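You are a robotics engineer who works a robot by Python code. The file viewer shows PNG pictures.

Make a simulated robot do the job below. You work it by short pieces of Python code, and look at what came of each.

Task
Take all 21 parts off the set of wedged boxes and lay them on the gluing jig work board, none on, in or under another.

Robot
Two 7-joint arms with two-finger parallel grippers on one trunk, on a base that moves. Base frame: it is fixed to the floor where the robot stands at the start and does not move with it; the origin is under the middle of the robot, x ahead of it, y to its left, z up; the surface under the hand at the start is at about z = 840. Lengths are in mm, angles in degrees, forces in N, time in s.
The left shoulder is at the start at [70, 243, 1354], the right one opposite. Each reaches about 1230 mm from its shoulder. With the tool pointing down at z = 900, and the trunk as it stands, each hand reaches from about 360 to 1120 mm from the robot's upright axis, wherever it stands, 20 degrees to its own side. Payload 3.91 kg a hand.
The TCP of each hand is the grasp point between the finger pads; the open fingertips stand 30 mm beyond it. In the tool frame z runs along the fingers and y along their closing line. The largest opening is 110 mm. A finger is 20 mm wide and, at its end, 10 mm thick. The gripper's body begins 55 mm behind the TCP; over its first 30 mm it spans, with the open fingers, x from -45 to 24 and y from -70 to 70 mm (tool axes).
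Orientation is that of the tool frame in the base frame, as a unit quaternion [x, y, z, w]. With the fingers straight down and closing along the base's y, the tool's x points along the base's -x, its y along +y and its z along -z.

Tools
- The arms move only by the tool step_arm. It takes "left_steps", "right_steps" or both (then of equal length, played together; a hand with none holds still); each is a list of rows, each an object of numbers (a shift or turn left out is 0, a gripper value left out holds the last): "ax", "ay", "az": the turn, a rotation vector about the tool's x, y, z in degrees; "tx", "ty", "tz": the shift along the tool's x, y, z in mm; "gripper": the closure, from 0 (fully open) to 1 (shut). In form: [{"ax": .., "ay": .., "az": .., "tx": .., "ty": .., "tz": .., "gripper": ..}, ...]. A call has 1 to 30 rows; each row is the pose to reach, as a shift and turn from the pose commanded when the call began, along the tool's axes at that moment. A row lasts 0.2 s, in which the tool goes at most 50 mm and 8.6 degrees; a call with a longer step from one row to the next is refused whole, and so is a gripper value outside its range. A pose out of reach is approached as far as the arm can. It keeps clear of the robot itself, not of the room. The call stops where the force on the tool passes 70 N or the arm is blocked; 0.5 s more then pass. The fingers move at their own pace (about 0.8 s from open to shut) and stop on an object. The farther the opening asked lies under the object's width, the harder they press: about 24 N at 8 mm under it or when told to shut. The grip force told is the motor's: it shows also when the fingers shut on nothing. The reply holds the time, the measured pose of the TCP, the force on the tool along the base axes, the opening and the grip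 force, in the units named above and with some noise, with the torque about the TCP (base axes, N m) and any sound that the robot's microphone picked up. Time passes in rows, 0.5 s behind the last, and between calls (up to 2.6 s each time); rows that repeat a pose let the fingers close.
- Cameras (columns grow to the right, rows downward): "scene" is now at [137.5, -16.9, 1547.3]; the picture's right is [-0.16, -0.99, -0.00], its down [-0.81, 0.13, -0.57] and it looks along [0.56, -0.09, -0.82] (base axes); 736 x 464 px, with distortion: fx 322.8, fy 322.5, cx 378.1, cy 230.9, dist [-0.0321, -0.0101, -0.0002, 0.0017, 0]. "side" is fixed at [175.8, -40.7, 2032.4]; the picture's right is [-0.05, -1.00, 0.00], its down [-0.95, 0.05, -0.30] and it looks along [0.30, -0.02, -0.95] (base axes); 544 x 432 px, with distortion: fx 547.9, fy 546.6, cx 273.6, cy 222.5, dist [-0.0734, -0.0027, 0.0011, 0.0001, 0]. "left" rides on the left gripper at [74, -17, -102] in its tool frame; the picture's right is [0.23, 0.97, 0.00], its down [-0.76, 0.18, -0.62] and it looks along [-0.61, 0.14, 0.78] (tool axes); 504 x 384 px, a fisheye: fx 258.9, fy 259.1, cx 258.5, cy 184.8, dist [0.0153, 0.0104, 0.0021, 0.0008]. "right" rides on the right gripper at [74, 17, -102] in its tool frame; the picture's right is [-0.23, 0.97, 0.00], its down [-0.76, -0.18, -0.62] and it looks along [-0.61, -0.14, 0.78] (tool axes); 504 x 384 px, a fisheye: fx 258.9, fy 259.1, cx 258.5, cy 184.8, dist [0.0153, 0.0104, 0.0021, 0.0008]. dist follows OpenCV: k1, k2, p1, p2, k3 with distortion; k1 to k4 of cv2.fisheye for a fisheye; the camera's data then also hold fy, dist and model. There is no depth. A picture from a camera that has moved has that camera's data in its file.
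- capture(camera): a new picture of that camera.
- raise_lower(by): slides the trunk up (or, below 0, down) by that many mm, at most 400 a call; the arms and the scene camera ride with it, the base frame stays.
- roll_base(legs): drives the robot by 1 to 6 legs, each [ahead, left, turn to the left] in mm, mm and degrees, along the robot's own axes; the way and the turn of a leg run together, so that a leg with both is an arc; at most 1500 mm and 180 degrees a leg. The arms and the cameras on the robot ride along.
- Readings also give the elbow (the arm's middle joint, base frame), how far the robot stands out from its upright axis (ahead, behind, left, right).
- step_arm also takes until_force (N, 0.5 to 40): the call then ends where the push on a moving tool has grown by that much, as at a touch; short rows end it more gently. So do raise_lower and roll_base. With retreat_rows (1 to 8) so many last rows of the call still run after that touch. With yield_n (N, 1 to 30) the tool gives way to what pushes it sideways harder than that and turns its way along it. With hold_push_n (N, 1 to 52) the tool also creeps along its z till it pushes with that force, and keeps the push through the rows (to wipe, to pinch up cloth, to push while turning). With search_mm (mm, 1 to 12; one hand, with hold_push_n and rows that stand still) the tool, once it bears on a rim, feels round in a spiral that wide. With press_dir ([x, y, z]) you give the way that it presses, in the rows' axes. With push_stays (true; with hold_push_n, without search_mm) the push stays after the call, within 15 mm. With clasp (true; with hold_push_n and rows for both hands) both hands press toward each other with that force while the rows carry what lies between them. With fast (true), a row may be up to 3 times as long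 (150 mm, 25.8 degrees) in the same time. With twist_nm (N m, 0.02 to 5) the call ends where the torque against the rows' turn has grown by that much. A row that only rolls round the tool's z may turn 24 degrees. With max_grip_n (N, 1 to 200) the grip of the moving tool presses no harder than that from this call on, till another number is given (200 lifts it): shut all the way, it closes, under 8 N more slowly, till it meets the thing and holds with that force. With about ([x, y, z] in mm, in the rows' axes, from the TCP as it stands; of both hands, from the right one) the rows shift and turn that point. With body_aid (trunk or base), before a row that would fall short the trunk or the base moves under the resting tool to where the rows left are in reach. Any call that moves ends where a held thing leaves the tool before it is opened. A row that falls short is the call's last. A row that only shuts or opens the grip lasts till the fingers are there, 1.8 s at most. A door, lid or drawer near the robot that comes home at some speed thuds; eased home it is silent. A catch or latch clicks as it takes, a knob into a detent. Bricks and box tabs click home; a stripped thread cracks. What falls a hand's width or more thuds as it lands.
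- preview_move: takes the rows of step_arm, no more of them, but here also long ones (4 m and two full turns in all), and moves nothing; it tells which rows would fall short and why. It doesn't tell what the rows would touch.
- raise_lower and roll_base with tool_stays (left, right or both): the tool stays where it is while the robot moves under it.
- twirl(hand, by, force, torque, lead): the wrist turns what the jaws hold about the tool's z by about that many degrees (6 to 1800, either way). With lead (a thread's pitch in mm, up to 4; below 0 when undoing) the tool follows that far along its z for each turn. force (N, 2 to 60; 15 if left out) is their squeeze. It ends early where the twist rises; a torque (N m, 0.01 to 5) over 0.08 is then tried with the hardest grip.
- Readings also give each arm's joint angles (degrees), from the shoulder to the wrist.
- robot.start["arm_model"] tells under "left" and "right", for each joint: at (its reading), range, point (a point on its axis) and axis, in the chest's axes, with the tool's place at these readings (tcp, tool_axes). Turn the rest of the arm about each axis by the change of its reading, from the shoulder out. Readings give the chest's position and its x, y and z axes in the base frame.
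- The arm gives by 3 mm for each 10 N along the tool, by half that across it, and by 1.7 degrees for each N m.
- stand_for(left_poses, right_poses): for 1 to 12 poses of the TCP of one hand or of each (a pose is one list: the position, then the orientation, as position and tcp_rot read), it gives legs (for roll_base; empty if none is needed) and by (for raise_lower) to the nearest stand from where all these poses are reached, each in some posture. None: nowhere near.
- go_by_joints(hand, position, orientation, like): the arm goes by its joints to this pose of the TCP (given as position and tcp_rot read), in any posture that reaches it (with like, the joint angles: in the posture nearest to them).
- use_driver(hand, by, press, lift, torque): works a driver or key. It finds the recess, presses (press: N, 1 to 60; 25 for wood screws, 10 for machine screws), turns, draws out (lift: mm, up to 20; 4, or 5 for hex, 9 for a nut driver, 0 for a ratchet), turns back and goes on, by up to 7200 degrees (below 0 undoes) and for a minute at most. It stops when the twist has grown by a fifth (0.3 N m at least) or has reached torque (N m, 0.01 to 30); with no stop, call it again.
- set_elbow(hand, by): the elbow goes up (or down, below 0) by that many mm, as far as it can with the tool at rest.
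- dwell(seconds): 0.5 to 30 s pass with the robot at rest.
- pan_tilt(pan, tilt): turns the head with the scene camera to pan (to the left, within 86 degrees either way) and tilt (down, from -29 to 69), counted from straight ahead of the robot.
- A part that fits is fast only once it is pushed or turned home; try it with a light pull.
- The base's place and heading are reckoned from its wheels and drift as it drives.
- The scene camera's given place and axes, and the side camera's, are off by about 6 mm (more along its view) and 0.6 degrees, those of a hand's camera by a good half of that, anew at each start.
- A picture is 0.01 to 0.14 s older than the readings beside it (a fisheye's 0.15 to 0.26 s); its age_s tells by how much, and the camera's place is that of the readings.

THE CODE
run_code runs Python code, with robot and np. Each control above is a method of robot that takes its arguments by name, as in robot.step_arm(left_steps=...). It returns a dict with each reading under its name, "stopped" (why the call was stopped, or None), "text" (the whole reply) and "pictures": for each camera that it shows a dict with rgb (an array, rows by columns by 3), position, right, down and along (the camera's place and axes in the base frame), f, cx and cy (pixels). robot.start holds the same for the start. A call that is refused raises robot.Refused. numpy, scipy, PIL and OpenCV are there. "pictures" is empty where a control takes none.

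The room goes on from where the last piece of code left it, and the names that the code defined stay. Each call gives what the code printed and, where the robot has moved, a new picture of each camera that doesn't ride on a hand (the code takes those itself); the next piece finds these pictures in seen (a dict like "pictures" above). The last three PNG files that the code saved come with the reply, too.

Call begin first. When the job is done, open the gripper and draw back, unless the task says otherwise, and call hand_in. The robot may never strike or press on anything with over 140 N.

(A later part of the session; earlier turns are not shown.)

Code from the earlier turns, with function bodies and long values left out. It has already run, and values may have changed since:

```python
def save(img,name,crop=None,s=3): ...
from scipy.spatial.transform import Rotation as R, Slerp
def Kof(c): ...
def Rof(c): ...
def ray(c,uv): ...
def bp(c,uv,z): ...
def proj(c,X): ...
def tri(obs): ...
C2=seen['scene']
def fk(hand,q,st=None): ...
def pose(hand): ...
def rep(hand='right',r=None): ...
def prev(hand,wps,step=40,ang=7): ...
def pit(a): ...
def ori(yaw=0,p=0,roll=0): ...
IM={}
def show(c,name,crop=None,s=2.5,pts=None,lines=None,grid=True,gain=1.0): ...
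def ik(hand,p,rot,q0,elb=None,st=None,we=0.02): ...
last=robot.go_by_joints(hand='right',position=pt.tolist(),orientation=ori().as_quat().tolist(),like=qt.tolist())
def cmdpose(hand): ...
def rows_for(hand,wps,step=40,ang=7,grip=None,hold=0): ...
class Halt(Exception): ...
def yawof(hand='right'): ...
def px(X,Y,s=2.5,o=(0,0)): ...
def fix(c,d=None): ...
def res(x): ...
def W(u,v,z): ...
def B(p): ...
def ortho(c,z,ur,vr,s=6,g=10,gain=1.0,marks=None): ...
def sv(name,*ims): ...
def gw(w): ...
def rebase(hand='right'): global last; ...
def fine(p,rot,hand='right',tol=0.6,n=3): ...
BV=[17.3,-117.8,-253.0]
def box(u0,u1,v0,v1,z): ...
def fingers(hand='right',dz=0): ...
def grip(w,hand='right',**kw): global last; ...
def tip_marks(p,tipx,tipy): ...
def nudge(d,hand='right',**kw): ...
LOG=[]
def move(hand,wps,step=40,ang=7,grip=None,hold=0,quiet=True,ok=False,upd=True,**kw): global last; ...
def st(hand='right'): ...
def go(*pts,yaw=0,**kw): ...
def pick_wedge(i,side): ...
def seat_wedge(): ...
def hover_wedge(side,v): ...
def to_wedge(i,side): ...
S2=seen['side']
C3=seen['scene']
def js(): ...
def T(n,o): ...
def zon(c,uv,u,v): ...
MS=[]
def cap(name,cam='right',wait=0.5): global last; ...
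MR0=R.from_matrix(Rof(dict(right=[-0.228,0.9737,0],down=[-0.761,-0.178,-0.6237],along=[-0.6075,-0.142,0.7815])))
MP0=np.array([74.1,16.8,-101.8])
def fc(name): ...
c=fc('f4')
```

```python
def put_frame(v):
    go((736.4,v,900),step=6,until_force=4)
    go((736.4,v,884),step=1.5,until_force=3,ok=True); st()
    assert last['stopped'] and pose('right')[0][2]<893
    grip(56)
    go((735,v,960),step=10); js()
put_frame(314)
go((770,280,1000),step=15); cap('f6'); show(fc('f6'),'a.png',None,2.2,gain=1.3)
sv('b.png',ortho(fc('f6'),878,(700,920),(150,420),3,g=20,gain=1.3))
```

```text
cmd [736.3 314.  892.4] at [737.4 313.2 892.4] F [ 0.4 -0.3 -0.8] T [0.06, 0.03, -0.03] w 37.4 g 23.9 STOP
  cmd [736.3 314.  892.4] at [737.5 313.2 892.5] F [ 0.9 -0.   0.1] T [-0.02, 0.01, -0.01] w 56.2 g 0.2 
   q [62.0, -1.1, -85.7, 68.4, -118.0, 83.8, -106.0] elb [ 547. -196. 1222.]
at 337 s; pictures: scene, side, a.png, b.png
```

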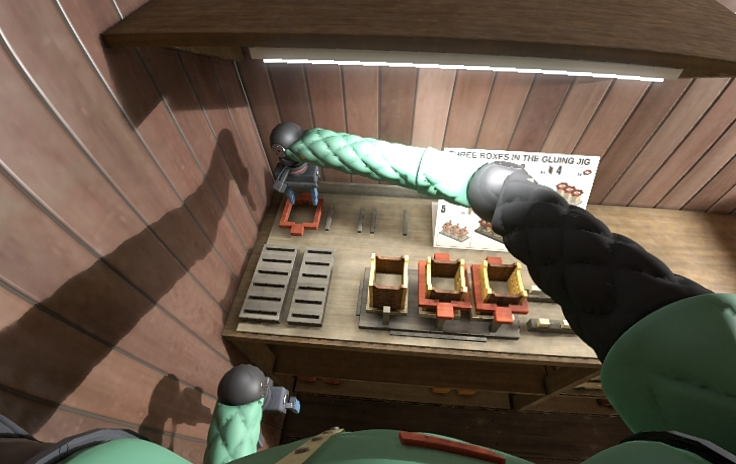

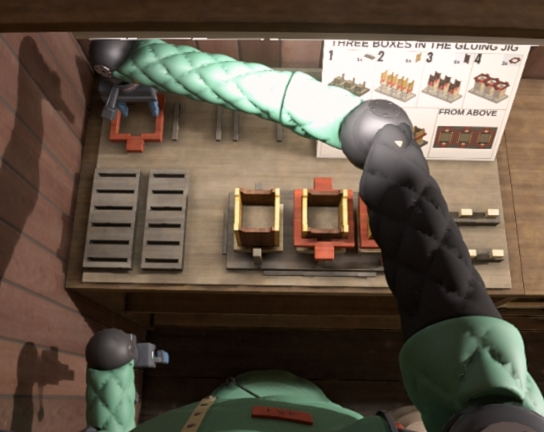

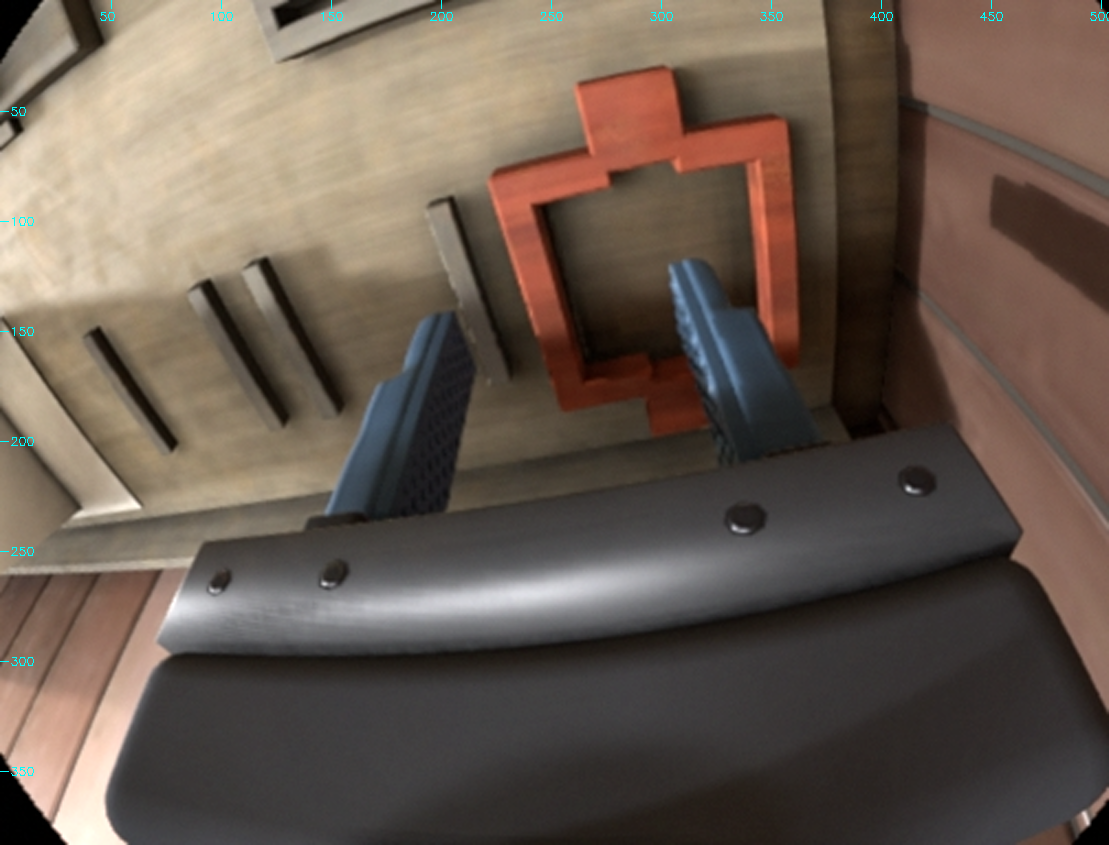

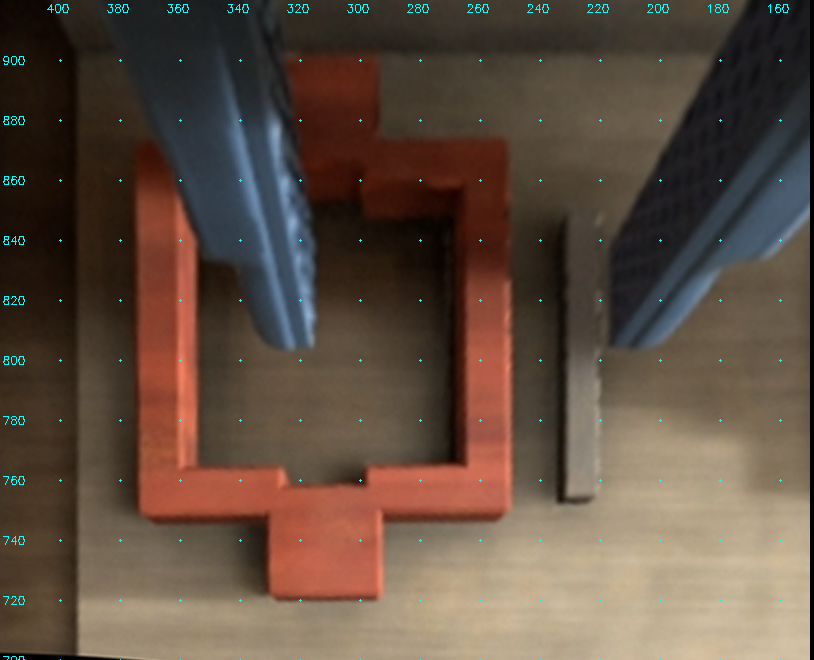

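```python
def pick_frame(i):
    v=BV[i]-0.4
    go((459,v,1075),step=25,grip=gw(56)); js()
    go((459,v,1030),step=12)
    go((459,v,980.5),step=5,until_force=4); st()
    grip(0); assert 35<last['right_grip_width']<39
    go((459,v,990),step=1,until_force=6); st()
    go((459,v,1048),step=2,until_force=5); st()
    go((459,v,1085),step=8); st(); cap('f4'); show(fc('f4'),'a.png',(100,20,450,250),3.2,gain=1.3)
def carry_frame(v):
    go((500,30,1085),(736.4,v,1085),step=22); js()
    go((736.4,v,925),step=15); js(); put_frame(v)
    go((730,v,1080),step=25)
go((700,200,1080),step=25)
pick_frame(1)
```

```text
q [56.5, 51.8, -84.7, 138.7, -119.7, 91.2, -90.3] elb [ 375. -642. 1274.]
  cmd [ 458.9 -118.6  980.6] at [ 458.4 -119.9  981. ] F [-0.1  0.7  0. ] T [0.02, -0.02, -0.04] w 56.2 g 0.1 
  cmd [ 458.9 -118.6  980.6] at [ 458.4 -120.   980.7] F [0.4 0.7 1.4] T [-0.01, -0.05, 0.0] w 37.4 g 23.9 
  cmd [ 458.9 -118.1  989.8] at [ 458.4 -117.7  989.1] F [ 0.5 -0.1 -0.9] T [-0.03, 0.06, 0.02] w 37.4 g 23.5 
  cmd [ 459.  -118.3 1048.1] at [ 459.1 -118.6 1048.7] F [ 0.4 -0.6 -0.3] T [-0.01, 0.05, 0.02] w 37.4 g 24.4 
  cmd [ 458.9 -118.3 1085. ] at [ 458.4 -118.6 1085.2] F [ 0.3  0.5 -0.8] T [-0.0, 0.05, -0.03] w 37.4 g 24.2
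at 358 s; pictures: scene, side, a.png
```

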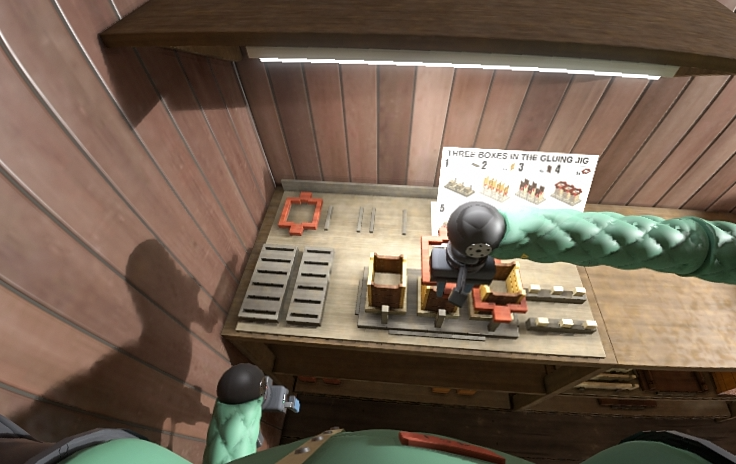

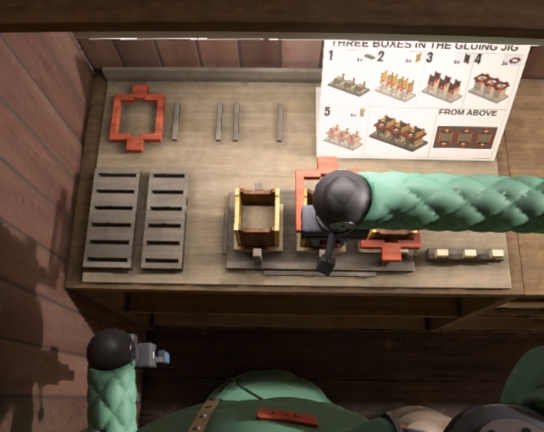

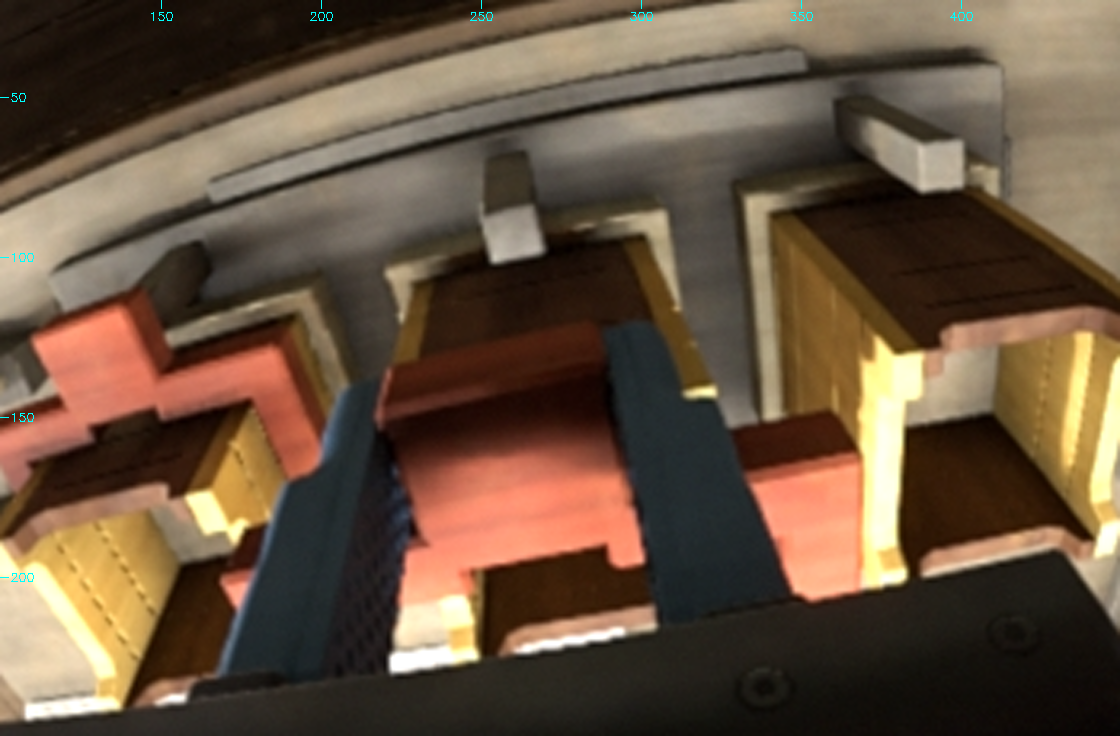

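```python
carry_frame(169.5)
def pick_frame(i,top=1072):
    v=BV[i]-0.4
    go((520,0,1080),(459,v,1065),step=25,grip=gw(56)); js()
    go((459,v,1030),step=12)
    go((459,v,980.5),step=5,until_force=4); st()
    grip(0); assert 35<last['right_grip_width']<39
    go((459,v,990),step=1,until_force=6); st()
    go((459,v,1048),step=2,until_force=5); st()
    go((459,v,top),step=8); st(); js(); cap('f4'); show(fc('f4'),'a.png',(100,20,450,250),3.2,gain=1.3)
pick_frame(2)
```

```text
q [66.8, 15.5, -80.9, 90.9, -112.7, 92.6, -102.9] elb [ 560. -354. 1268.]
   q [59.2, 13.4, -85.8, 81.1, -119.6, 82.4, -107.2] elb [ 531. -332. 1202.]
  cmd [736.4 169.5 892.8] at [736.5 170.7 892.8] F [ 0.3 -0.7 -0.4] T [0.0, 0.09, -0.01] w 37.5 g 24.0 STOP
  cmd [736.4 169.5 892.8] at [736.4 170.8 893.2] F [ 0.4  0.1 -0.4] T [-0.04, 0.01, 0.0] w 56.2 g 0.0 
   q [61.3, 13.9, -85.5, 83.6, -117.7, 84.5, -105.8] elb [ 544. -335. 1220.]
   q [54.2, 70.1, -84.1, 140.0, -119.3, 81.8, -104.4] elb [ 250. -735. 1350.]
r p [ 441.1 -286.2  998.6] F [0.4 0.5 0.2] T [-0.02, -0.01, 0.0] w 56.2 g 0.1 elb [ 254. -730. 1320.] stop: stopped in row 8 (right hand): the force on the tool changed by as much as was asked; the commanded pose now lies on the row's line, as far along as the tool got
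Traceback (most recent call last):
  File "code45", line 12, in <module>
    pick_frame(2)
    ~~~~~~~~~~^^^
  File "code45", line 7, in pick_frame
    go((459,v,980.5),step=5,until_force=4); st()
    ~~^^^^^^^^^^^^^^^^^^^^^^^^^^^^^^^^^^^^
  File "code27", line 28, in go
    return move('right',[(W(*p),ori(yaw)) for p in pts],**kw)
  File "code27", line 24, in move
    if bad and not ok: raise Halt(str(last['stopped']))
                       ^^^^^^^^^^^^^^^^^^^^^^^^^^^^^^^^
Halt: stopped in row 8 (right hand): the force on the tool changed by as much as was asked; the commanded pose now lies on the row's line, as far along as the tool got
at 383 s; pictures: scene, side
```

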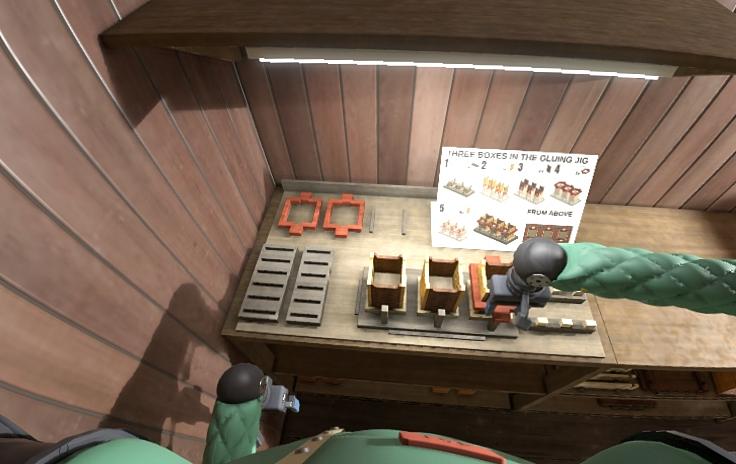

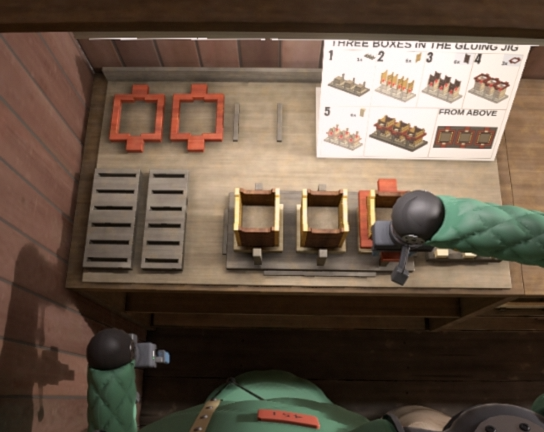

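```python
st(); nudge((0,0,25),step=6); cap('f1')
sv('a.png',ortho(fc('f1'),969,(430,520),(-325,-180),7,gain=1.3))
```

```text
cmd [ 459.  -253.4  998.6] at [ 460.4 -253.9  998.6] F [0.4 0.5 0.2] T [-0.02, -0.01, 0.0] w 56.2 g 0.1 STOP
  cmd [ 459.5 -253.3 1023.3] at [ 461.2 -253.  1022.3] F [0.3 0.3 0.6] T [0.0, 0.0, 0.01] w 56.2 g 0.0
at 384 s; pictures: scene, side, a.png
```

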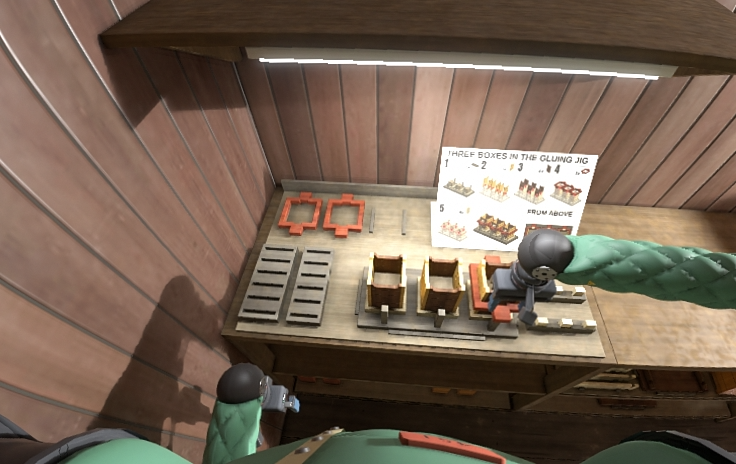

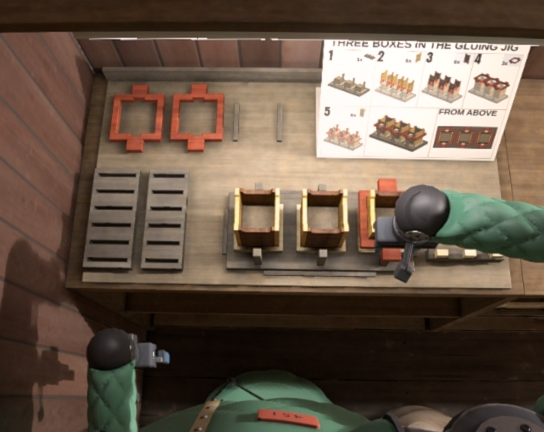

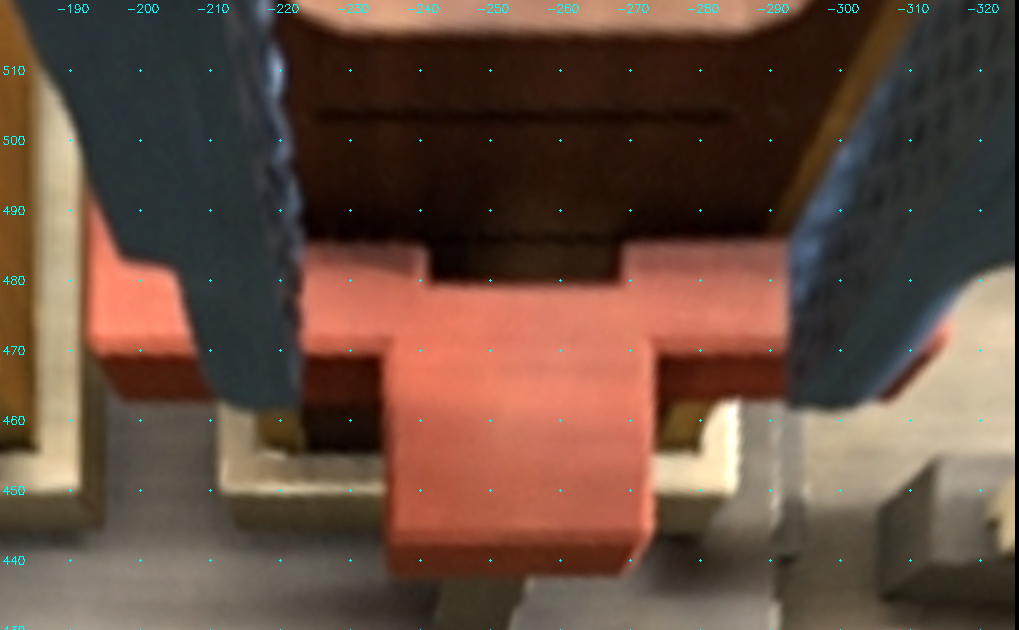

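```python
u,v=457,-254
go((u,v,1015),step=5)
go((u,v,980.5),step=4,until_force=4); st()
grip(0); assert 35<last['right_grip_width']<39
b=B(cmdpose('right')[0]); u,v=b[:2]
go((u,v,990),step=1,until_force=6); st()
go((u,v,1048),step=2,until_force=5); st()
go((u+2,v,1072),step=8); st(); js(); cap('f4'); show(fc('f4'),'a.png',(100,20,450,250),3.2,gain=1.3)
```

```text
cmd [ 457.2 -253.7  980.7] at [ 458.1 -252.5  981.6] F [-0.7  0.2 -0.5] T [0.01, -0.01, 0.02] w 56.2 g 0.0 
  cmd [ 457.2 -253.7  980.7] at [ 457.4 -253.4  980.8] F [-0.3 -0.   0.6] T [-0.01, 0.07, -0.02] w 37.3 g 23.9 
  cmd [ 457.1 -253.6  989.9] at [ 456.4 -252.5  989.3] F [ 0.5  0.5 -1.2] T [0.01, 0.05, -0.02] w 37.3 g 24.2 
  cmd [ 457.2 -253.7 1047.8] at [ 457.4 -253.5 1047. ] F [-0.2  0.4 -2.1] T [-0.02, 0.06, 0.03] w 37.3 g 24.0 
  cmd [ 459.4 -253.9 1071.9] at [ 460.9 -254.8 1071.2] F [ 0.1 -0.6 -0.6] T [0.0, 0.07, 0.0] w 37.3 g 24.0 
   q [52.8, 70.2, -81.7, 140.3, -119.0, 82.5, -104.9] elb [ 245. -741. 1347.]
at 399 s; pictures: scene, side, a.png
```

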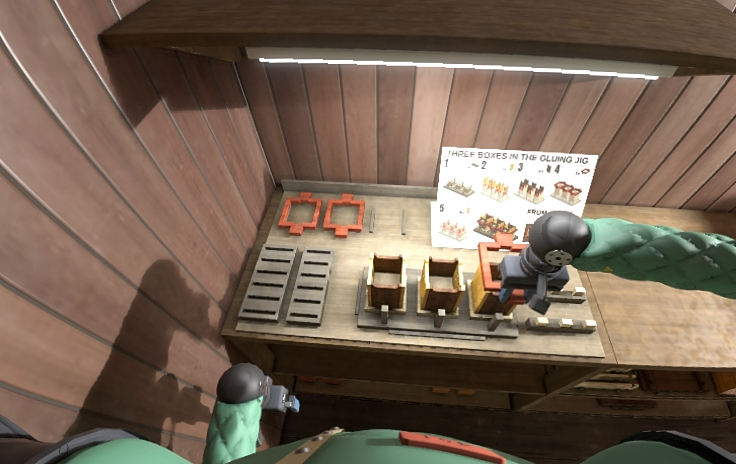

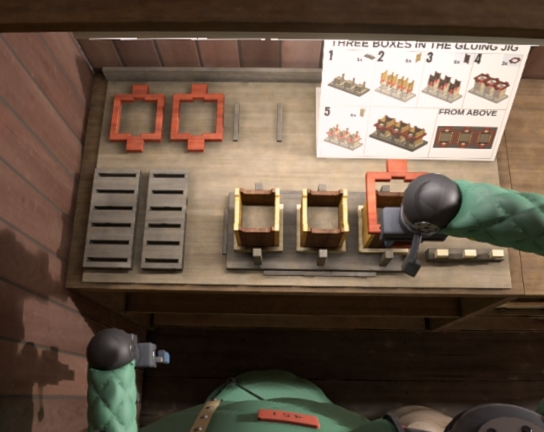

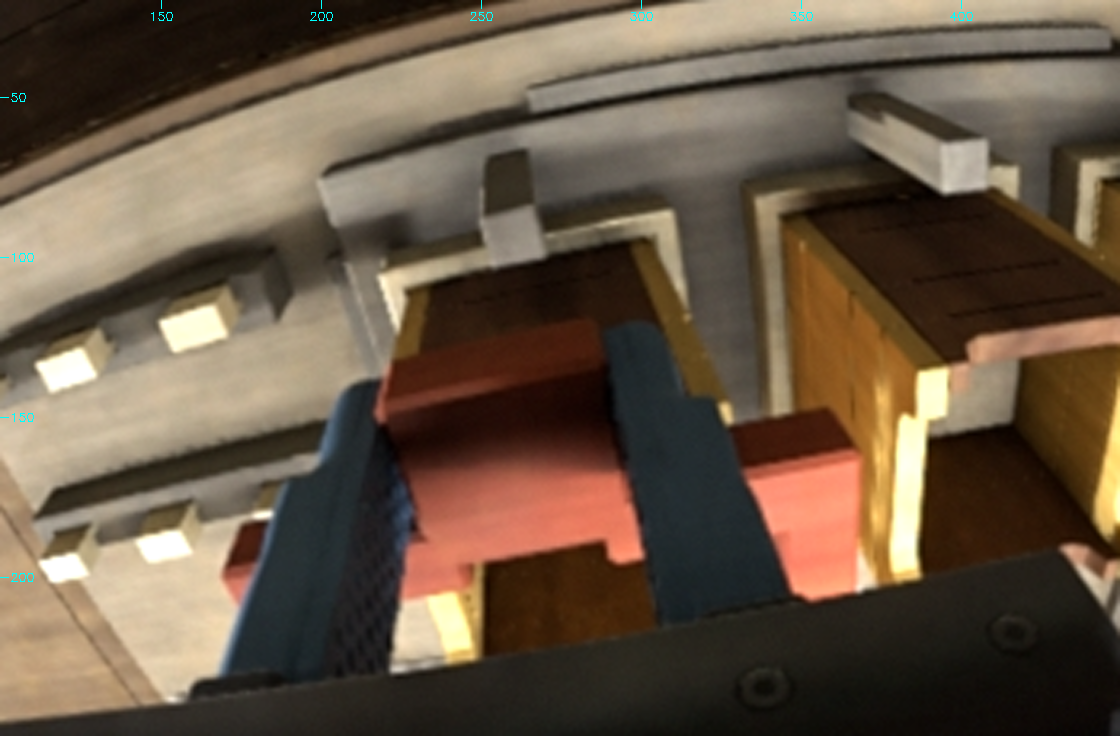

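```python
go((490,-250,1082),step=15)
carry_frame(24.5)
go((531.6,17.3,1085),yaw=-90,step=25,grip=gw(30)); js(); cap('d0')
show(fc('d0'),'a.png',(130,0,420,230),4,gain=1.3)
sv('b.png',ortho(fc('d0'),1003,(470,595),(-45,80),5),ortho(fc('d0'),1015,(470,595),(-45,80),5))
```

```text
q [65.1, 29.7, -79.1, 100.8, -111.7, 92.0, -107.3] elb [ 516. -480. 1274.]
   q [57.9, 27.4, -84.6, 91.4, -119.0, 81.2, -111.0] elb [ 492. -458. 1212.]
  cmd [736.4  24.5 892.6] at [735.4  24.3 892.6] F [-0.2  0.2 -0.5] T [-0.0, 0.05, 0.0] w 37.3 g 23.7 STOP
  cmd [736.4  24.5 892.6] at [735.5  25.9 893. ] F [-0.4 -0.4  0.3] T [-0.01, 0.02, 0.03] w 56.3 g 0.0 
   q [59.5, 28.2, -83.6, 94.0, -117.6, 83.6, -110.0] elb [ 496. -466. 1227.]
   q [53.2, 33.3, -75.5, 125.5, -119.3, 101.3, -0.5] elb [ 450. -508. 1198.]
at 420 s; pictures: scene, side, a.png, b.png
```

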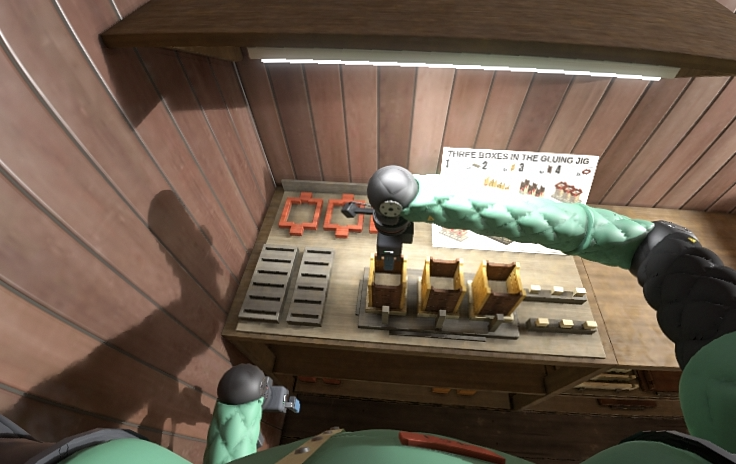

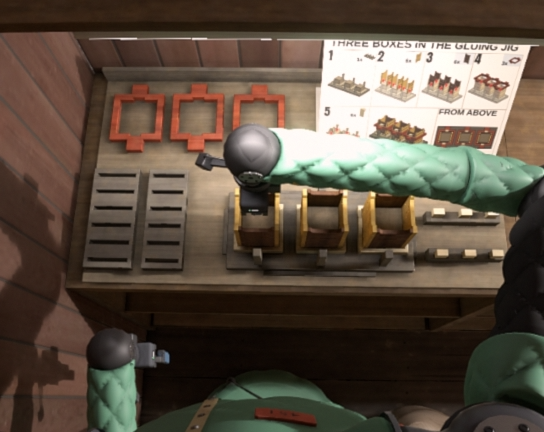

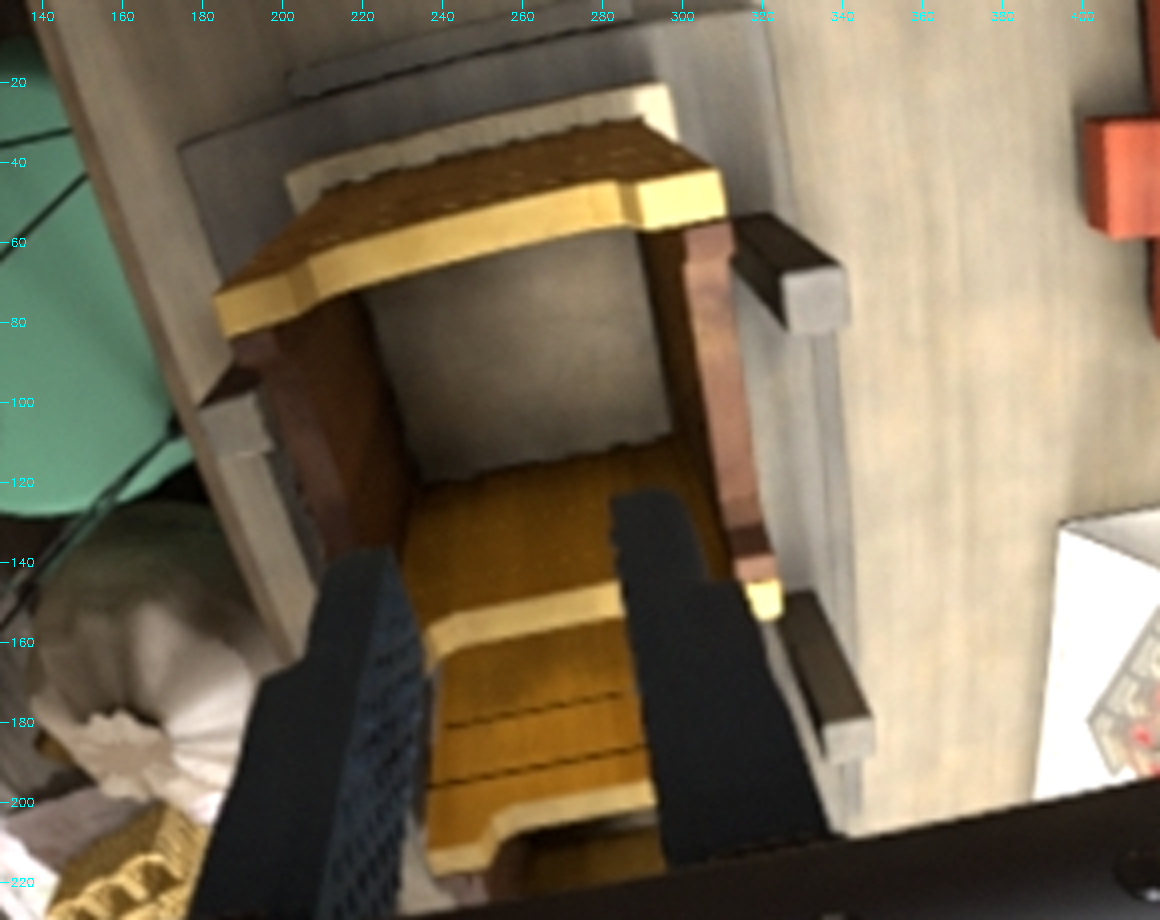

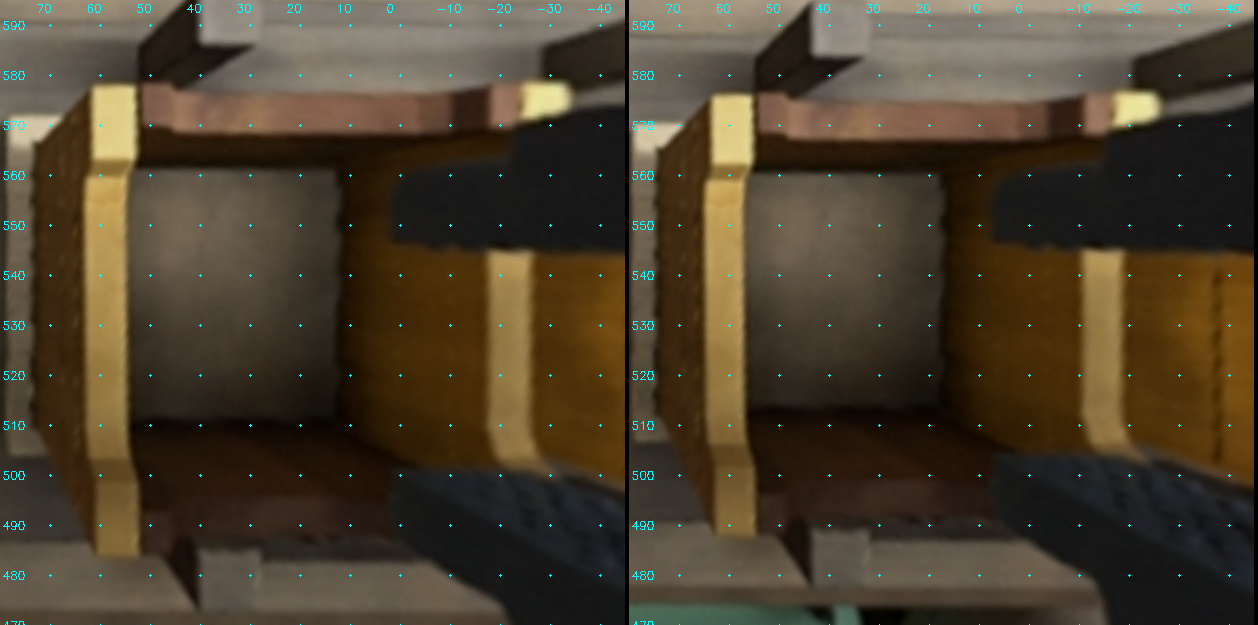

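```python
print('lamp',B(tri([(C2,(261,286)),(C3,(260,61)),(S2,(89,39))])[0]),B(tri([(C2,(661,295)),(C3,(657,77))])[0]))
print('shelf corner',B(tri([(C2,(114,264)),(C3,(104,46))])[0]))
go((571.8,17.5,1045),yaw=-90,step=15); st(); cap('d1')
show(fc('d1'),'a.png',(160,20,380,220),4.5,gain=1.3,lines=box(567.8,575.8,-7.5,42.5,1003)+fingers(dz=12))
```

```text
lamp [ 598.1  210.9 1456.7] [ 672.1 -414.  1424.7]
shelf corner [ 601.4  451.  1481.8]
  cmd [ 571.7   17.7 1044.8] at [ 571.1   18.7 1043.8] F [-0.7  0.4  0. ] T [-0.01, 0.02, -0.01] w 30.2 g 0.0
at 422 s; pictures: scene, side, a.png
```

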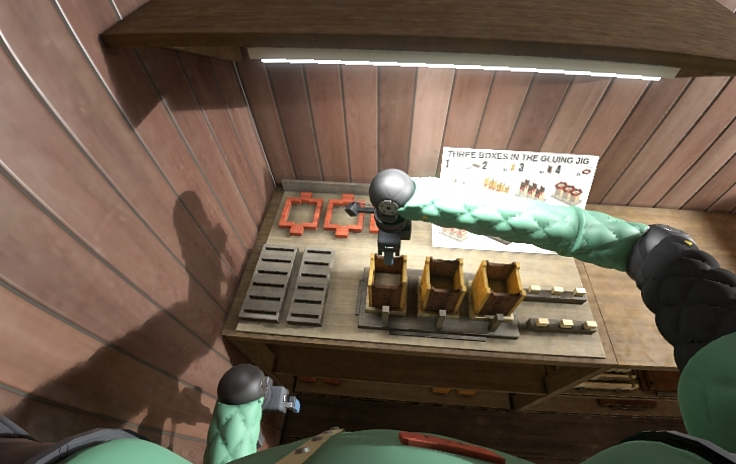

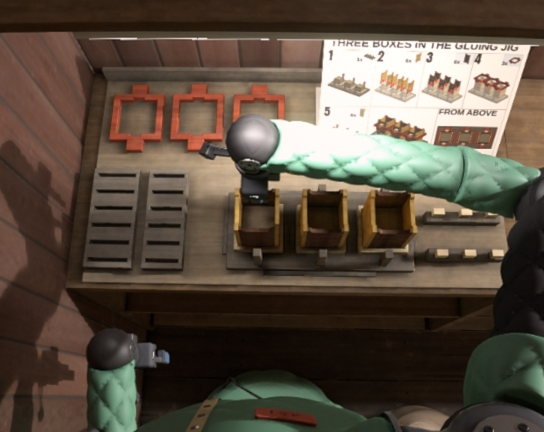

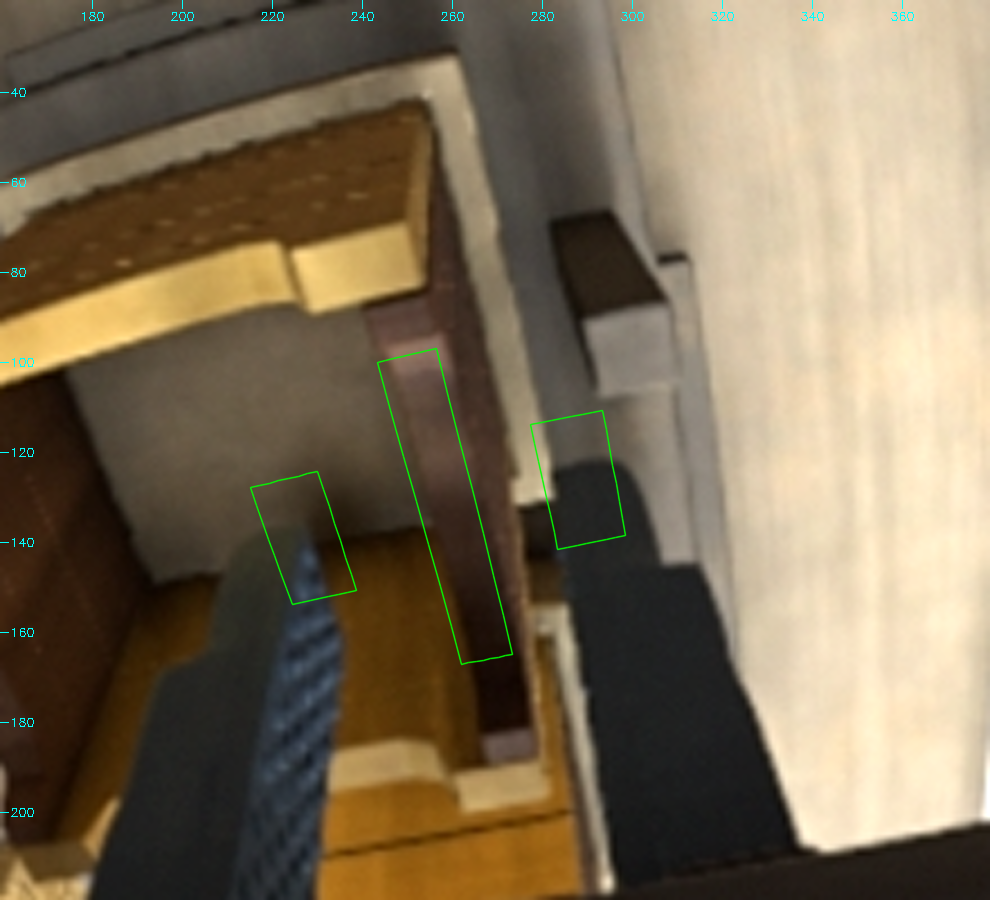

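```python
u,v=571.9,17.5
go((u,v,998),yaw=-90,step=5,until_force=4); st()
grip(0); cap('d2')
b=B(cmdpose('right')[0]); u,v=b[:2]
go((u,v,1010),yaw=-90,step=1.5,until_force=6); st()
go((u,v,1050),yaw=-90,step=3,until_force=5); st(); cap('d3')
show(fc('d2'),'a.png',(160,20,380,220),4.5,gain=1.3); show(fc('d3'),'b.png',(160,20,380,220),4.5,gain=1.3)
```

```text
cmd [571.8  17.5 997.8] at [571.5  17.6 997. ] F [ 0.8 -0.1 -0.5] T [0.0, 0.0, 0.0] w 30.2 g 0.1 
  cmd [571.8  17.5 997.8] at [571.9  16.4 997.1] F [ 1.8 -1.  -0.2] T [0.04, -0.14, -0.06] w 7.3 g 24.0 
  cmd [ 571.8   17.5 1010. ] at [ 571.4   17.4 1009.9] F [ 1.6  0.3 -2.2] T [-0.01, -0.17, -0.03] w 7.3 g 23.2 
  cmd [ 571.8   17.3 1050.2] at [ 571.8   16.3 1051.2] F [ 0.9  0.3 -0.3] T [-0.0, 0.03, 0.01] w 7.3 g 23.9
at 431 s; pictures: scene, side, a.png, b.png
```

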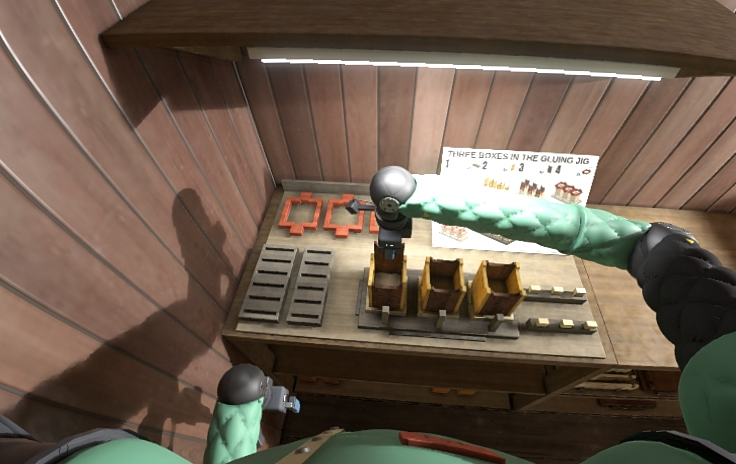

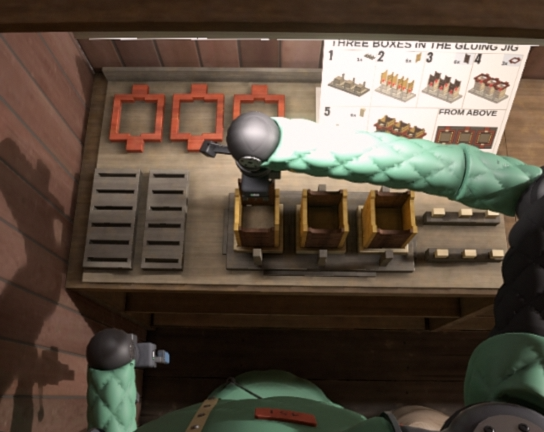

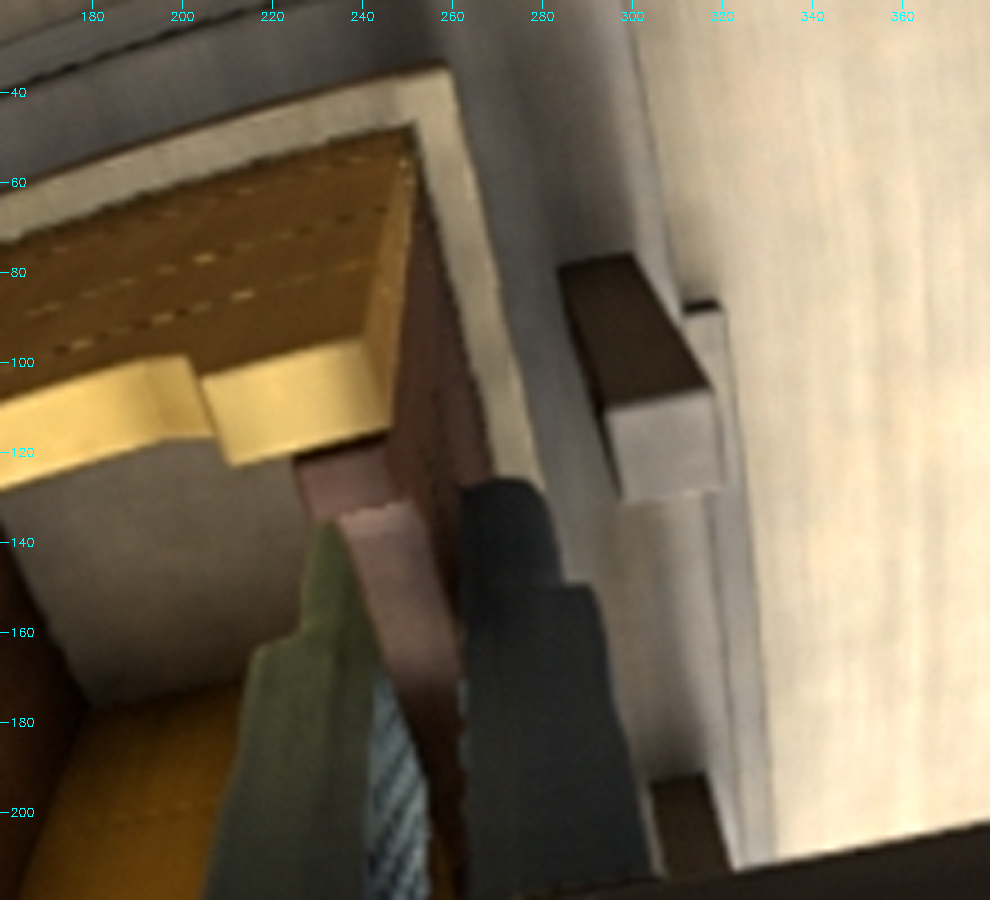

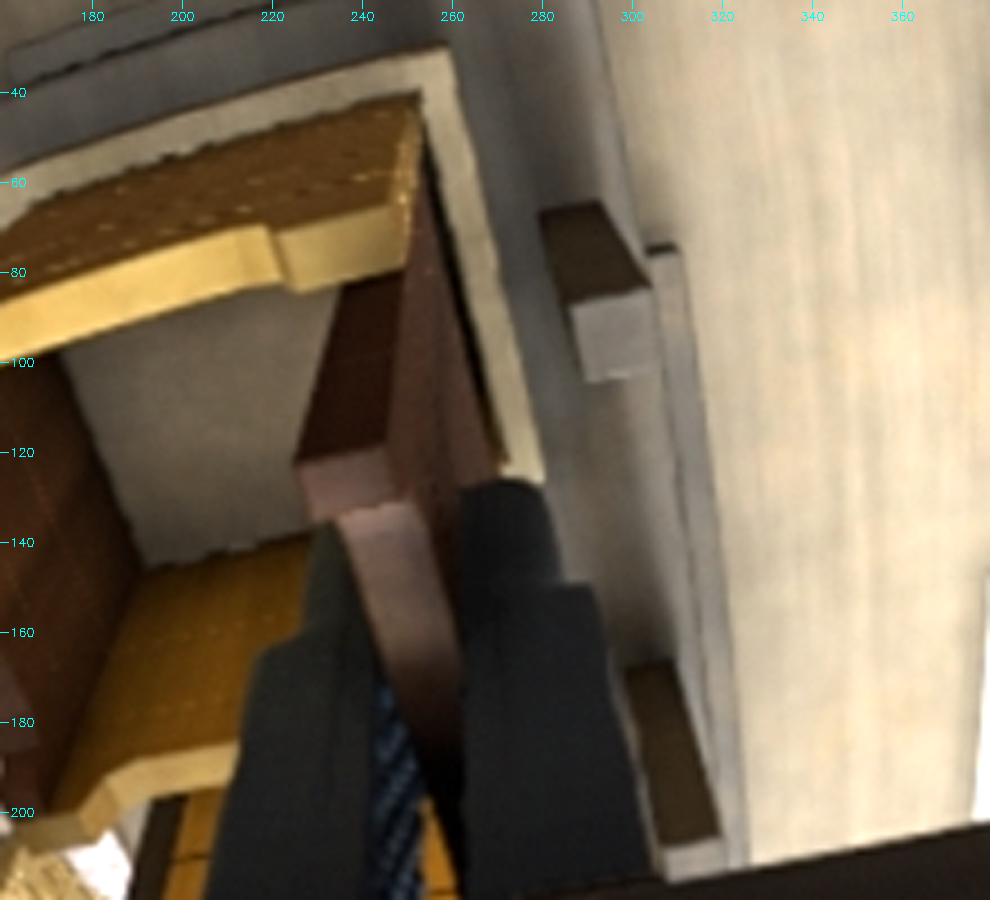

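```python
go((u,v,1150),yaw=-90,step=5,until_force=5); st(); js()
go((u,v,1162),yaw=-90,step=6); cap('d4')
show(fc('d4'),'a.png',(190,20,330,170),6.5,gain=1.5)
c=robot.capture(camera='scene')['pictures']['scene']; uu=proj(c,pose('right')[0])[0]; show(c,'c.png',(uu[0]-70,uu[1]-80,uu[0]+70,uu[1]+100),5)
```

```text
cmd [ 571.9   17.5 1149.7] at [ 572.1   17.3 1148.4] F [-0.2  0.1 -0.1] T [-0.03, -0.01, -0.04] w 7.3 g 24.3 
   q [62.9, 33.7, -76.7, 123.6, -110.2, 100.2, -0.5] elb [ 493. -510. 1264.]
at 437 s; pictures: scene, side, a.png, c.png
```

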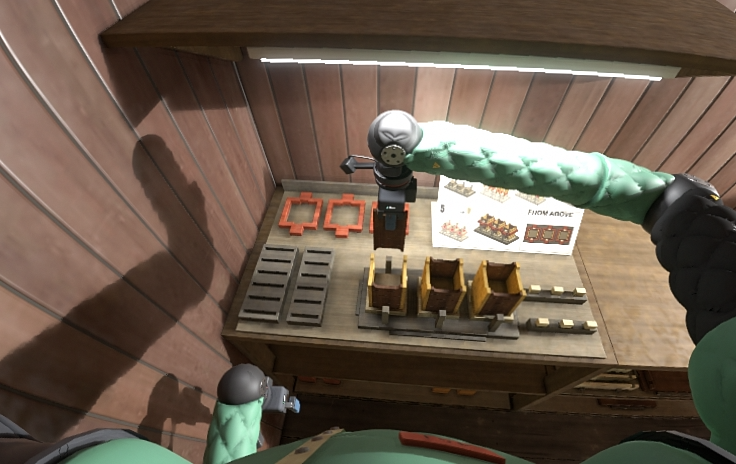

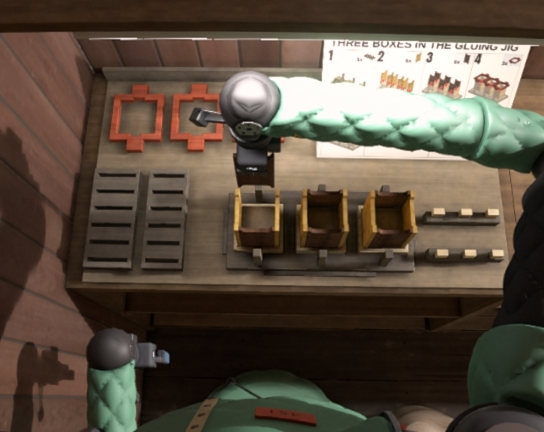

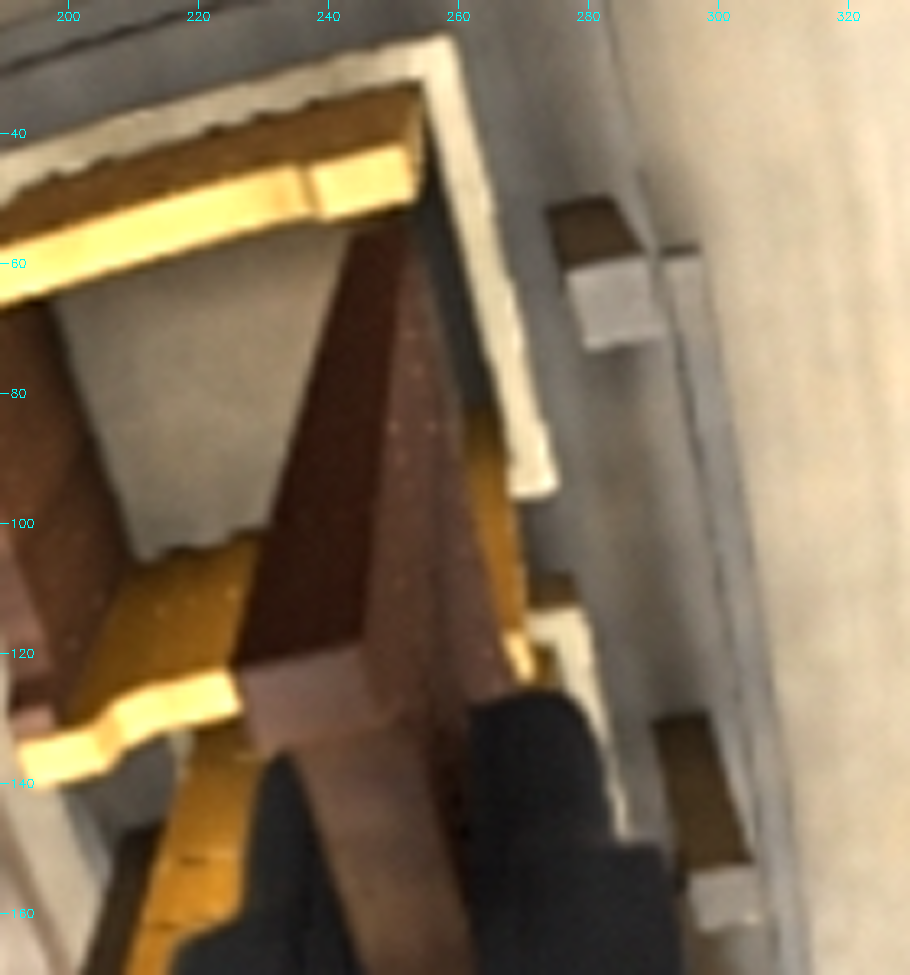

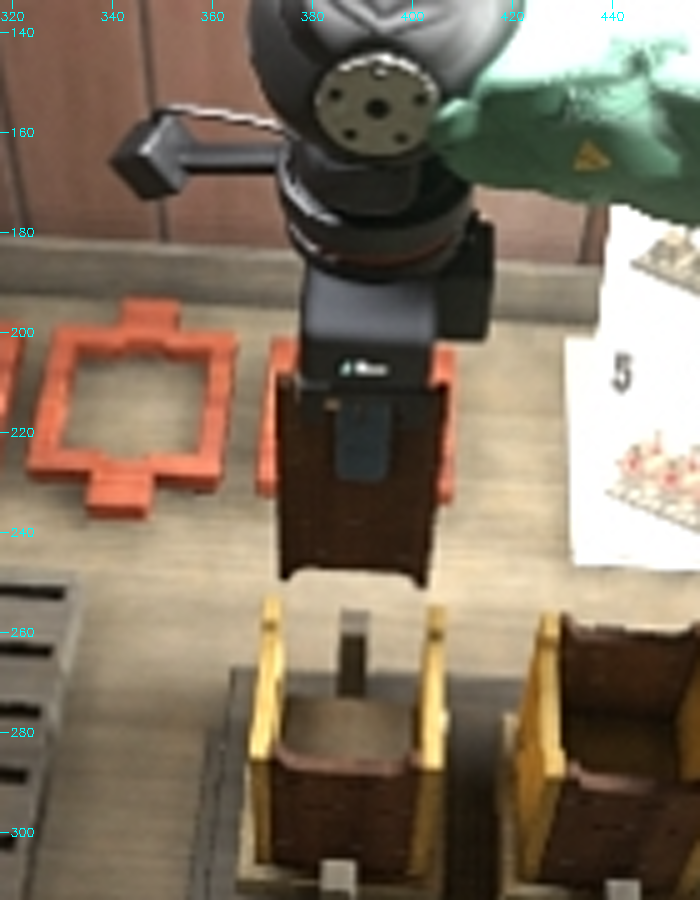

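```python
print(zon(c,(374,249),568,52.5),zon(c,(374,208.5),568,52.5))
go((572,226.7,1162),yaw=-90,step=25); go((572,226.7,1070),yaw=-90,step=20); go((637,226.7,1045),yaw=-90,step=15); js()
go((637,226.7,1005),yaw=-90,step=2,until_force=2.5,ok=True); st()
cap('d5'); z=cmdpose('right')[0][2]
show(fc('d5'),'a.png',(190,20,330,170),6.5,gain=2)
sv('b.png',ortho(fc('d5'),881,(600,675),(170,290),10,gain=2))
nudge((0,0,8))
```

```text
[ 568.3   49.6 1038.5] [ 568.4   48.  1182.9]
   q [64.8, 11.5, -86.5, 96.1, -114.9, 90.9, -2.3] elb [ 558. -310. 1246.]
  cmd [ 637.   226.6 1005. ] at [ 637.   226.2 1005. ] F [ 0.3 -0.7 -1.4] T [0.03, 0.04, -0.02] w 7.3 g 24.1 
  cmd [ 636.9  226.7 1013. ] at [ 636.6  227.1 1013.2] F [ 0.  -0.6 -0.5] T [-0.01, 0.01, 0.02] w 7.3 g 23.7
at 449 s; pictures: scene, side, a.png, b.png
```

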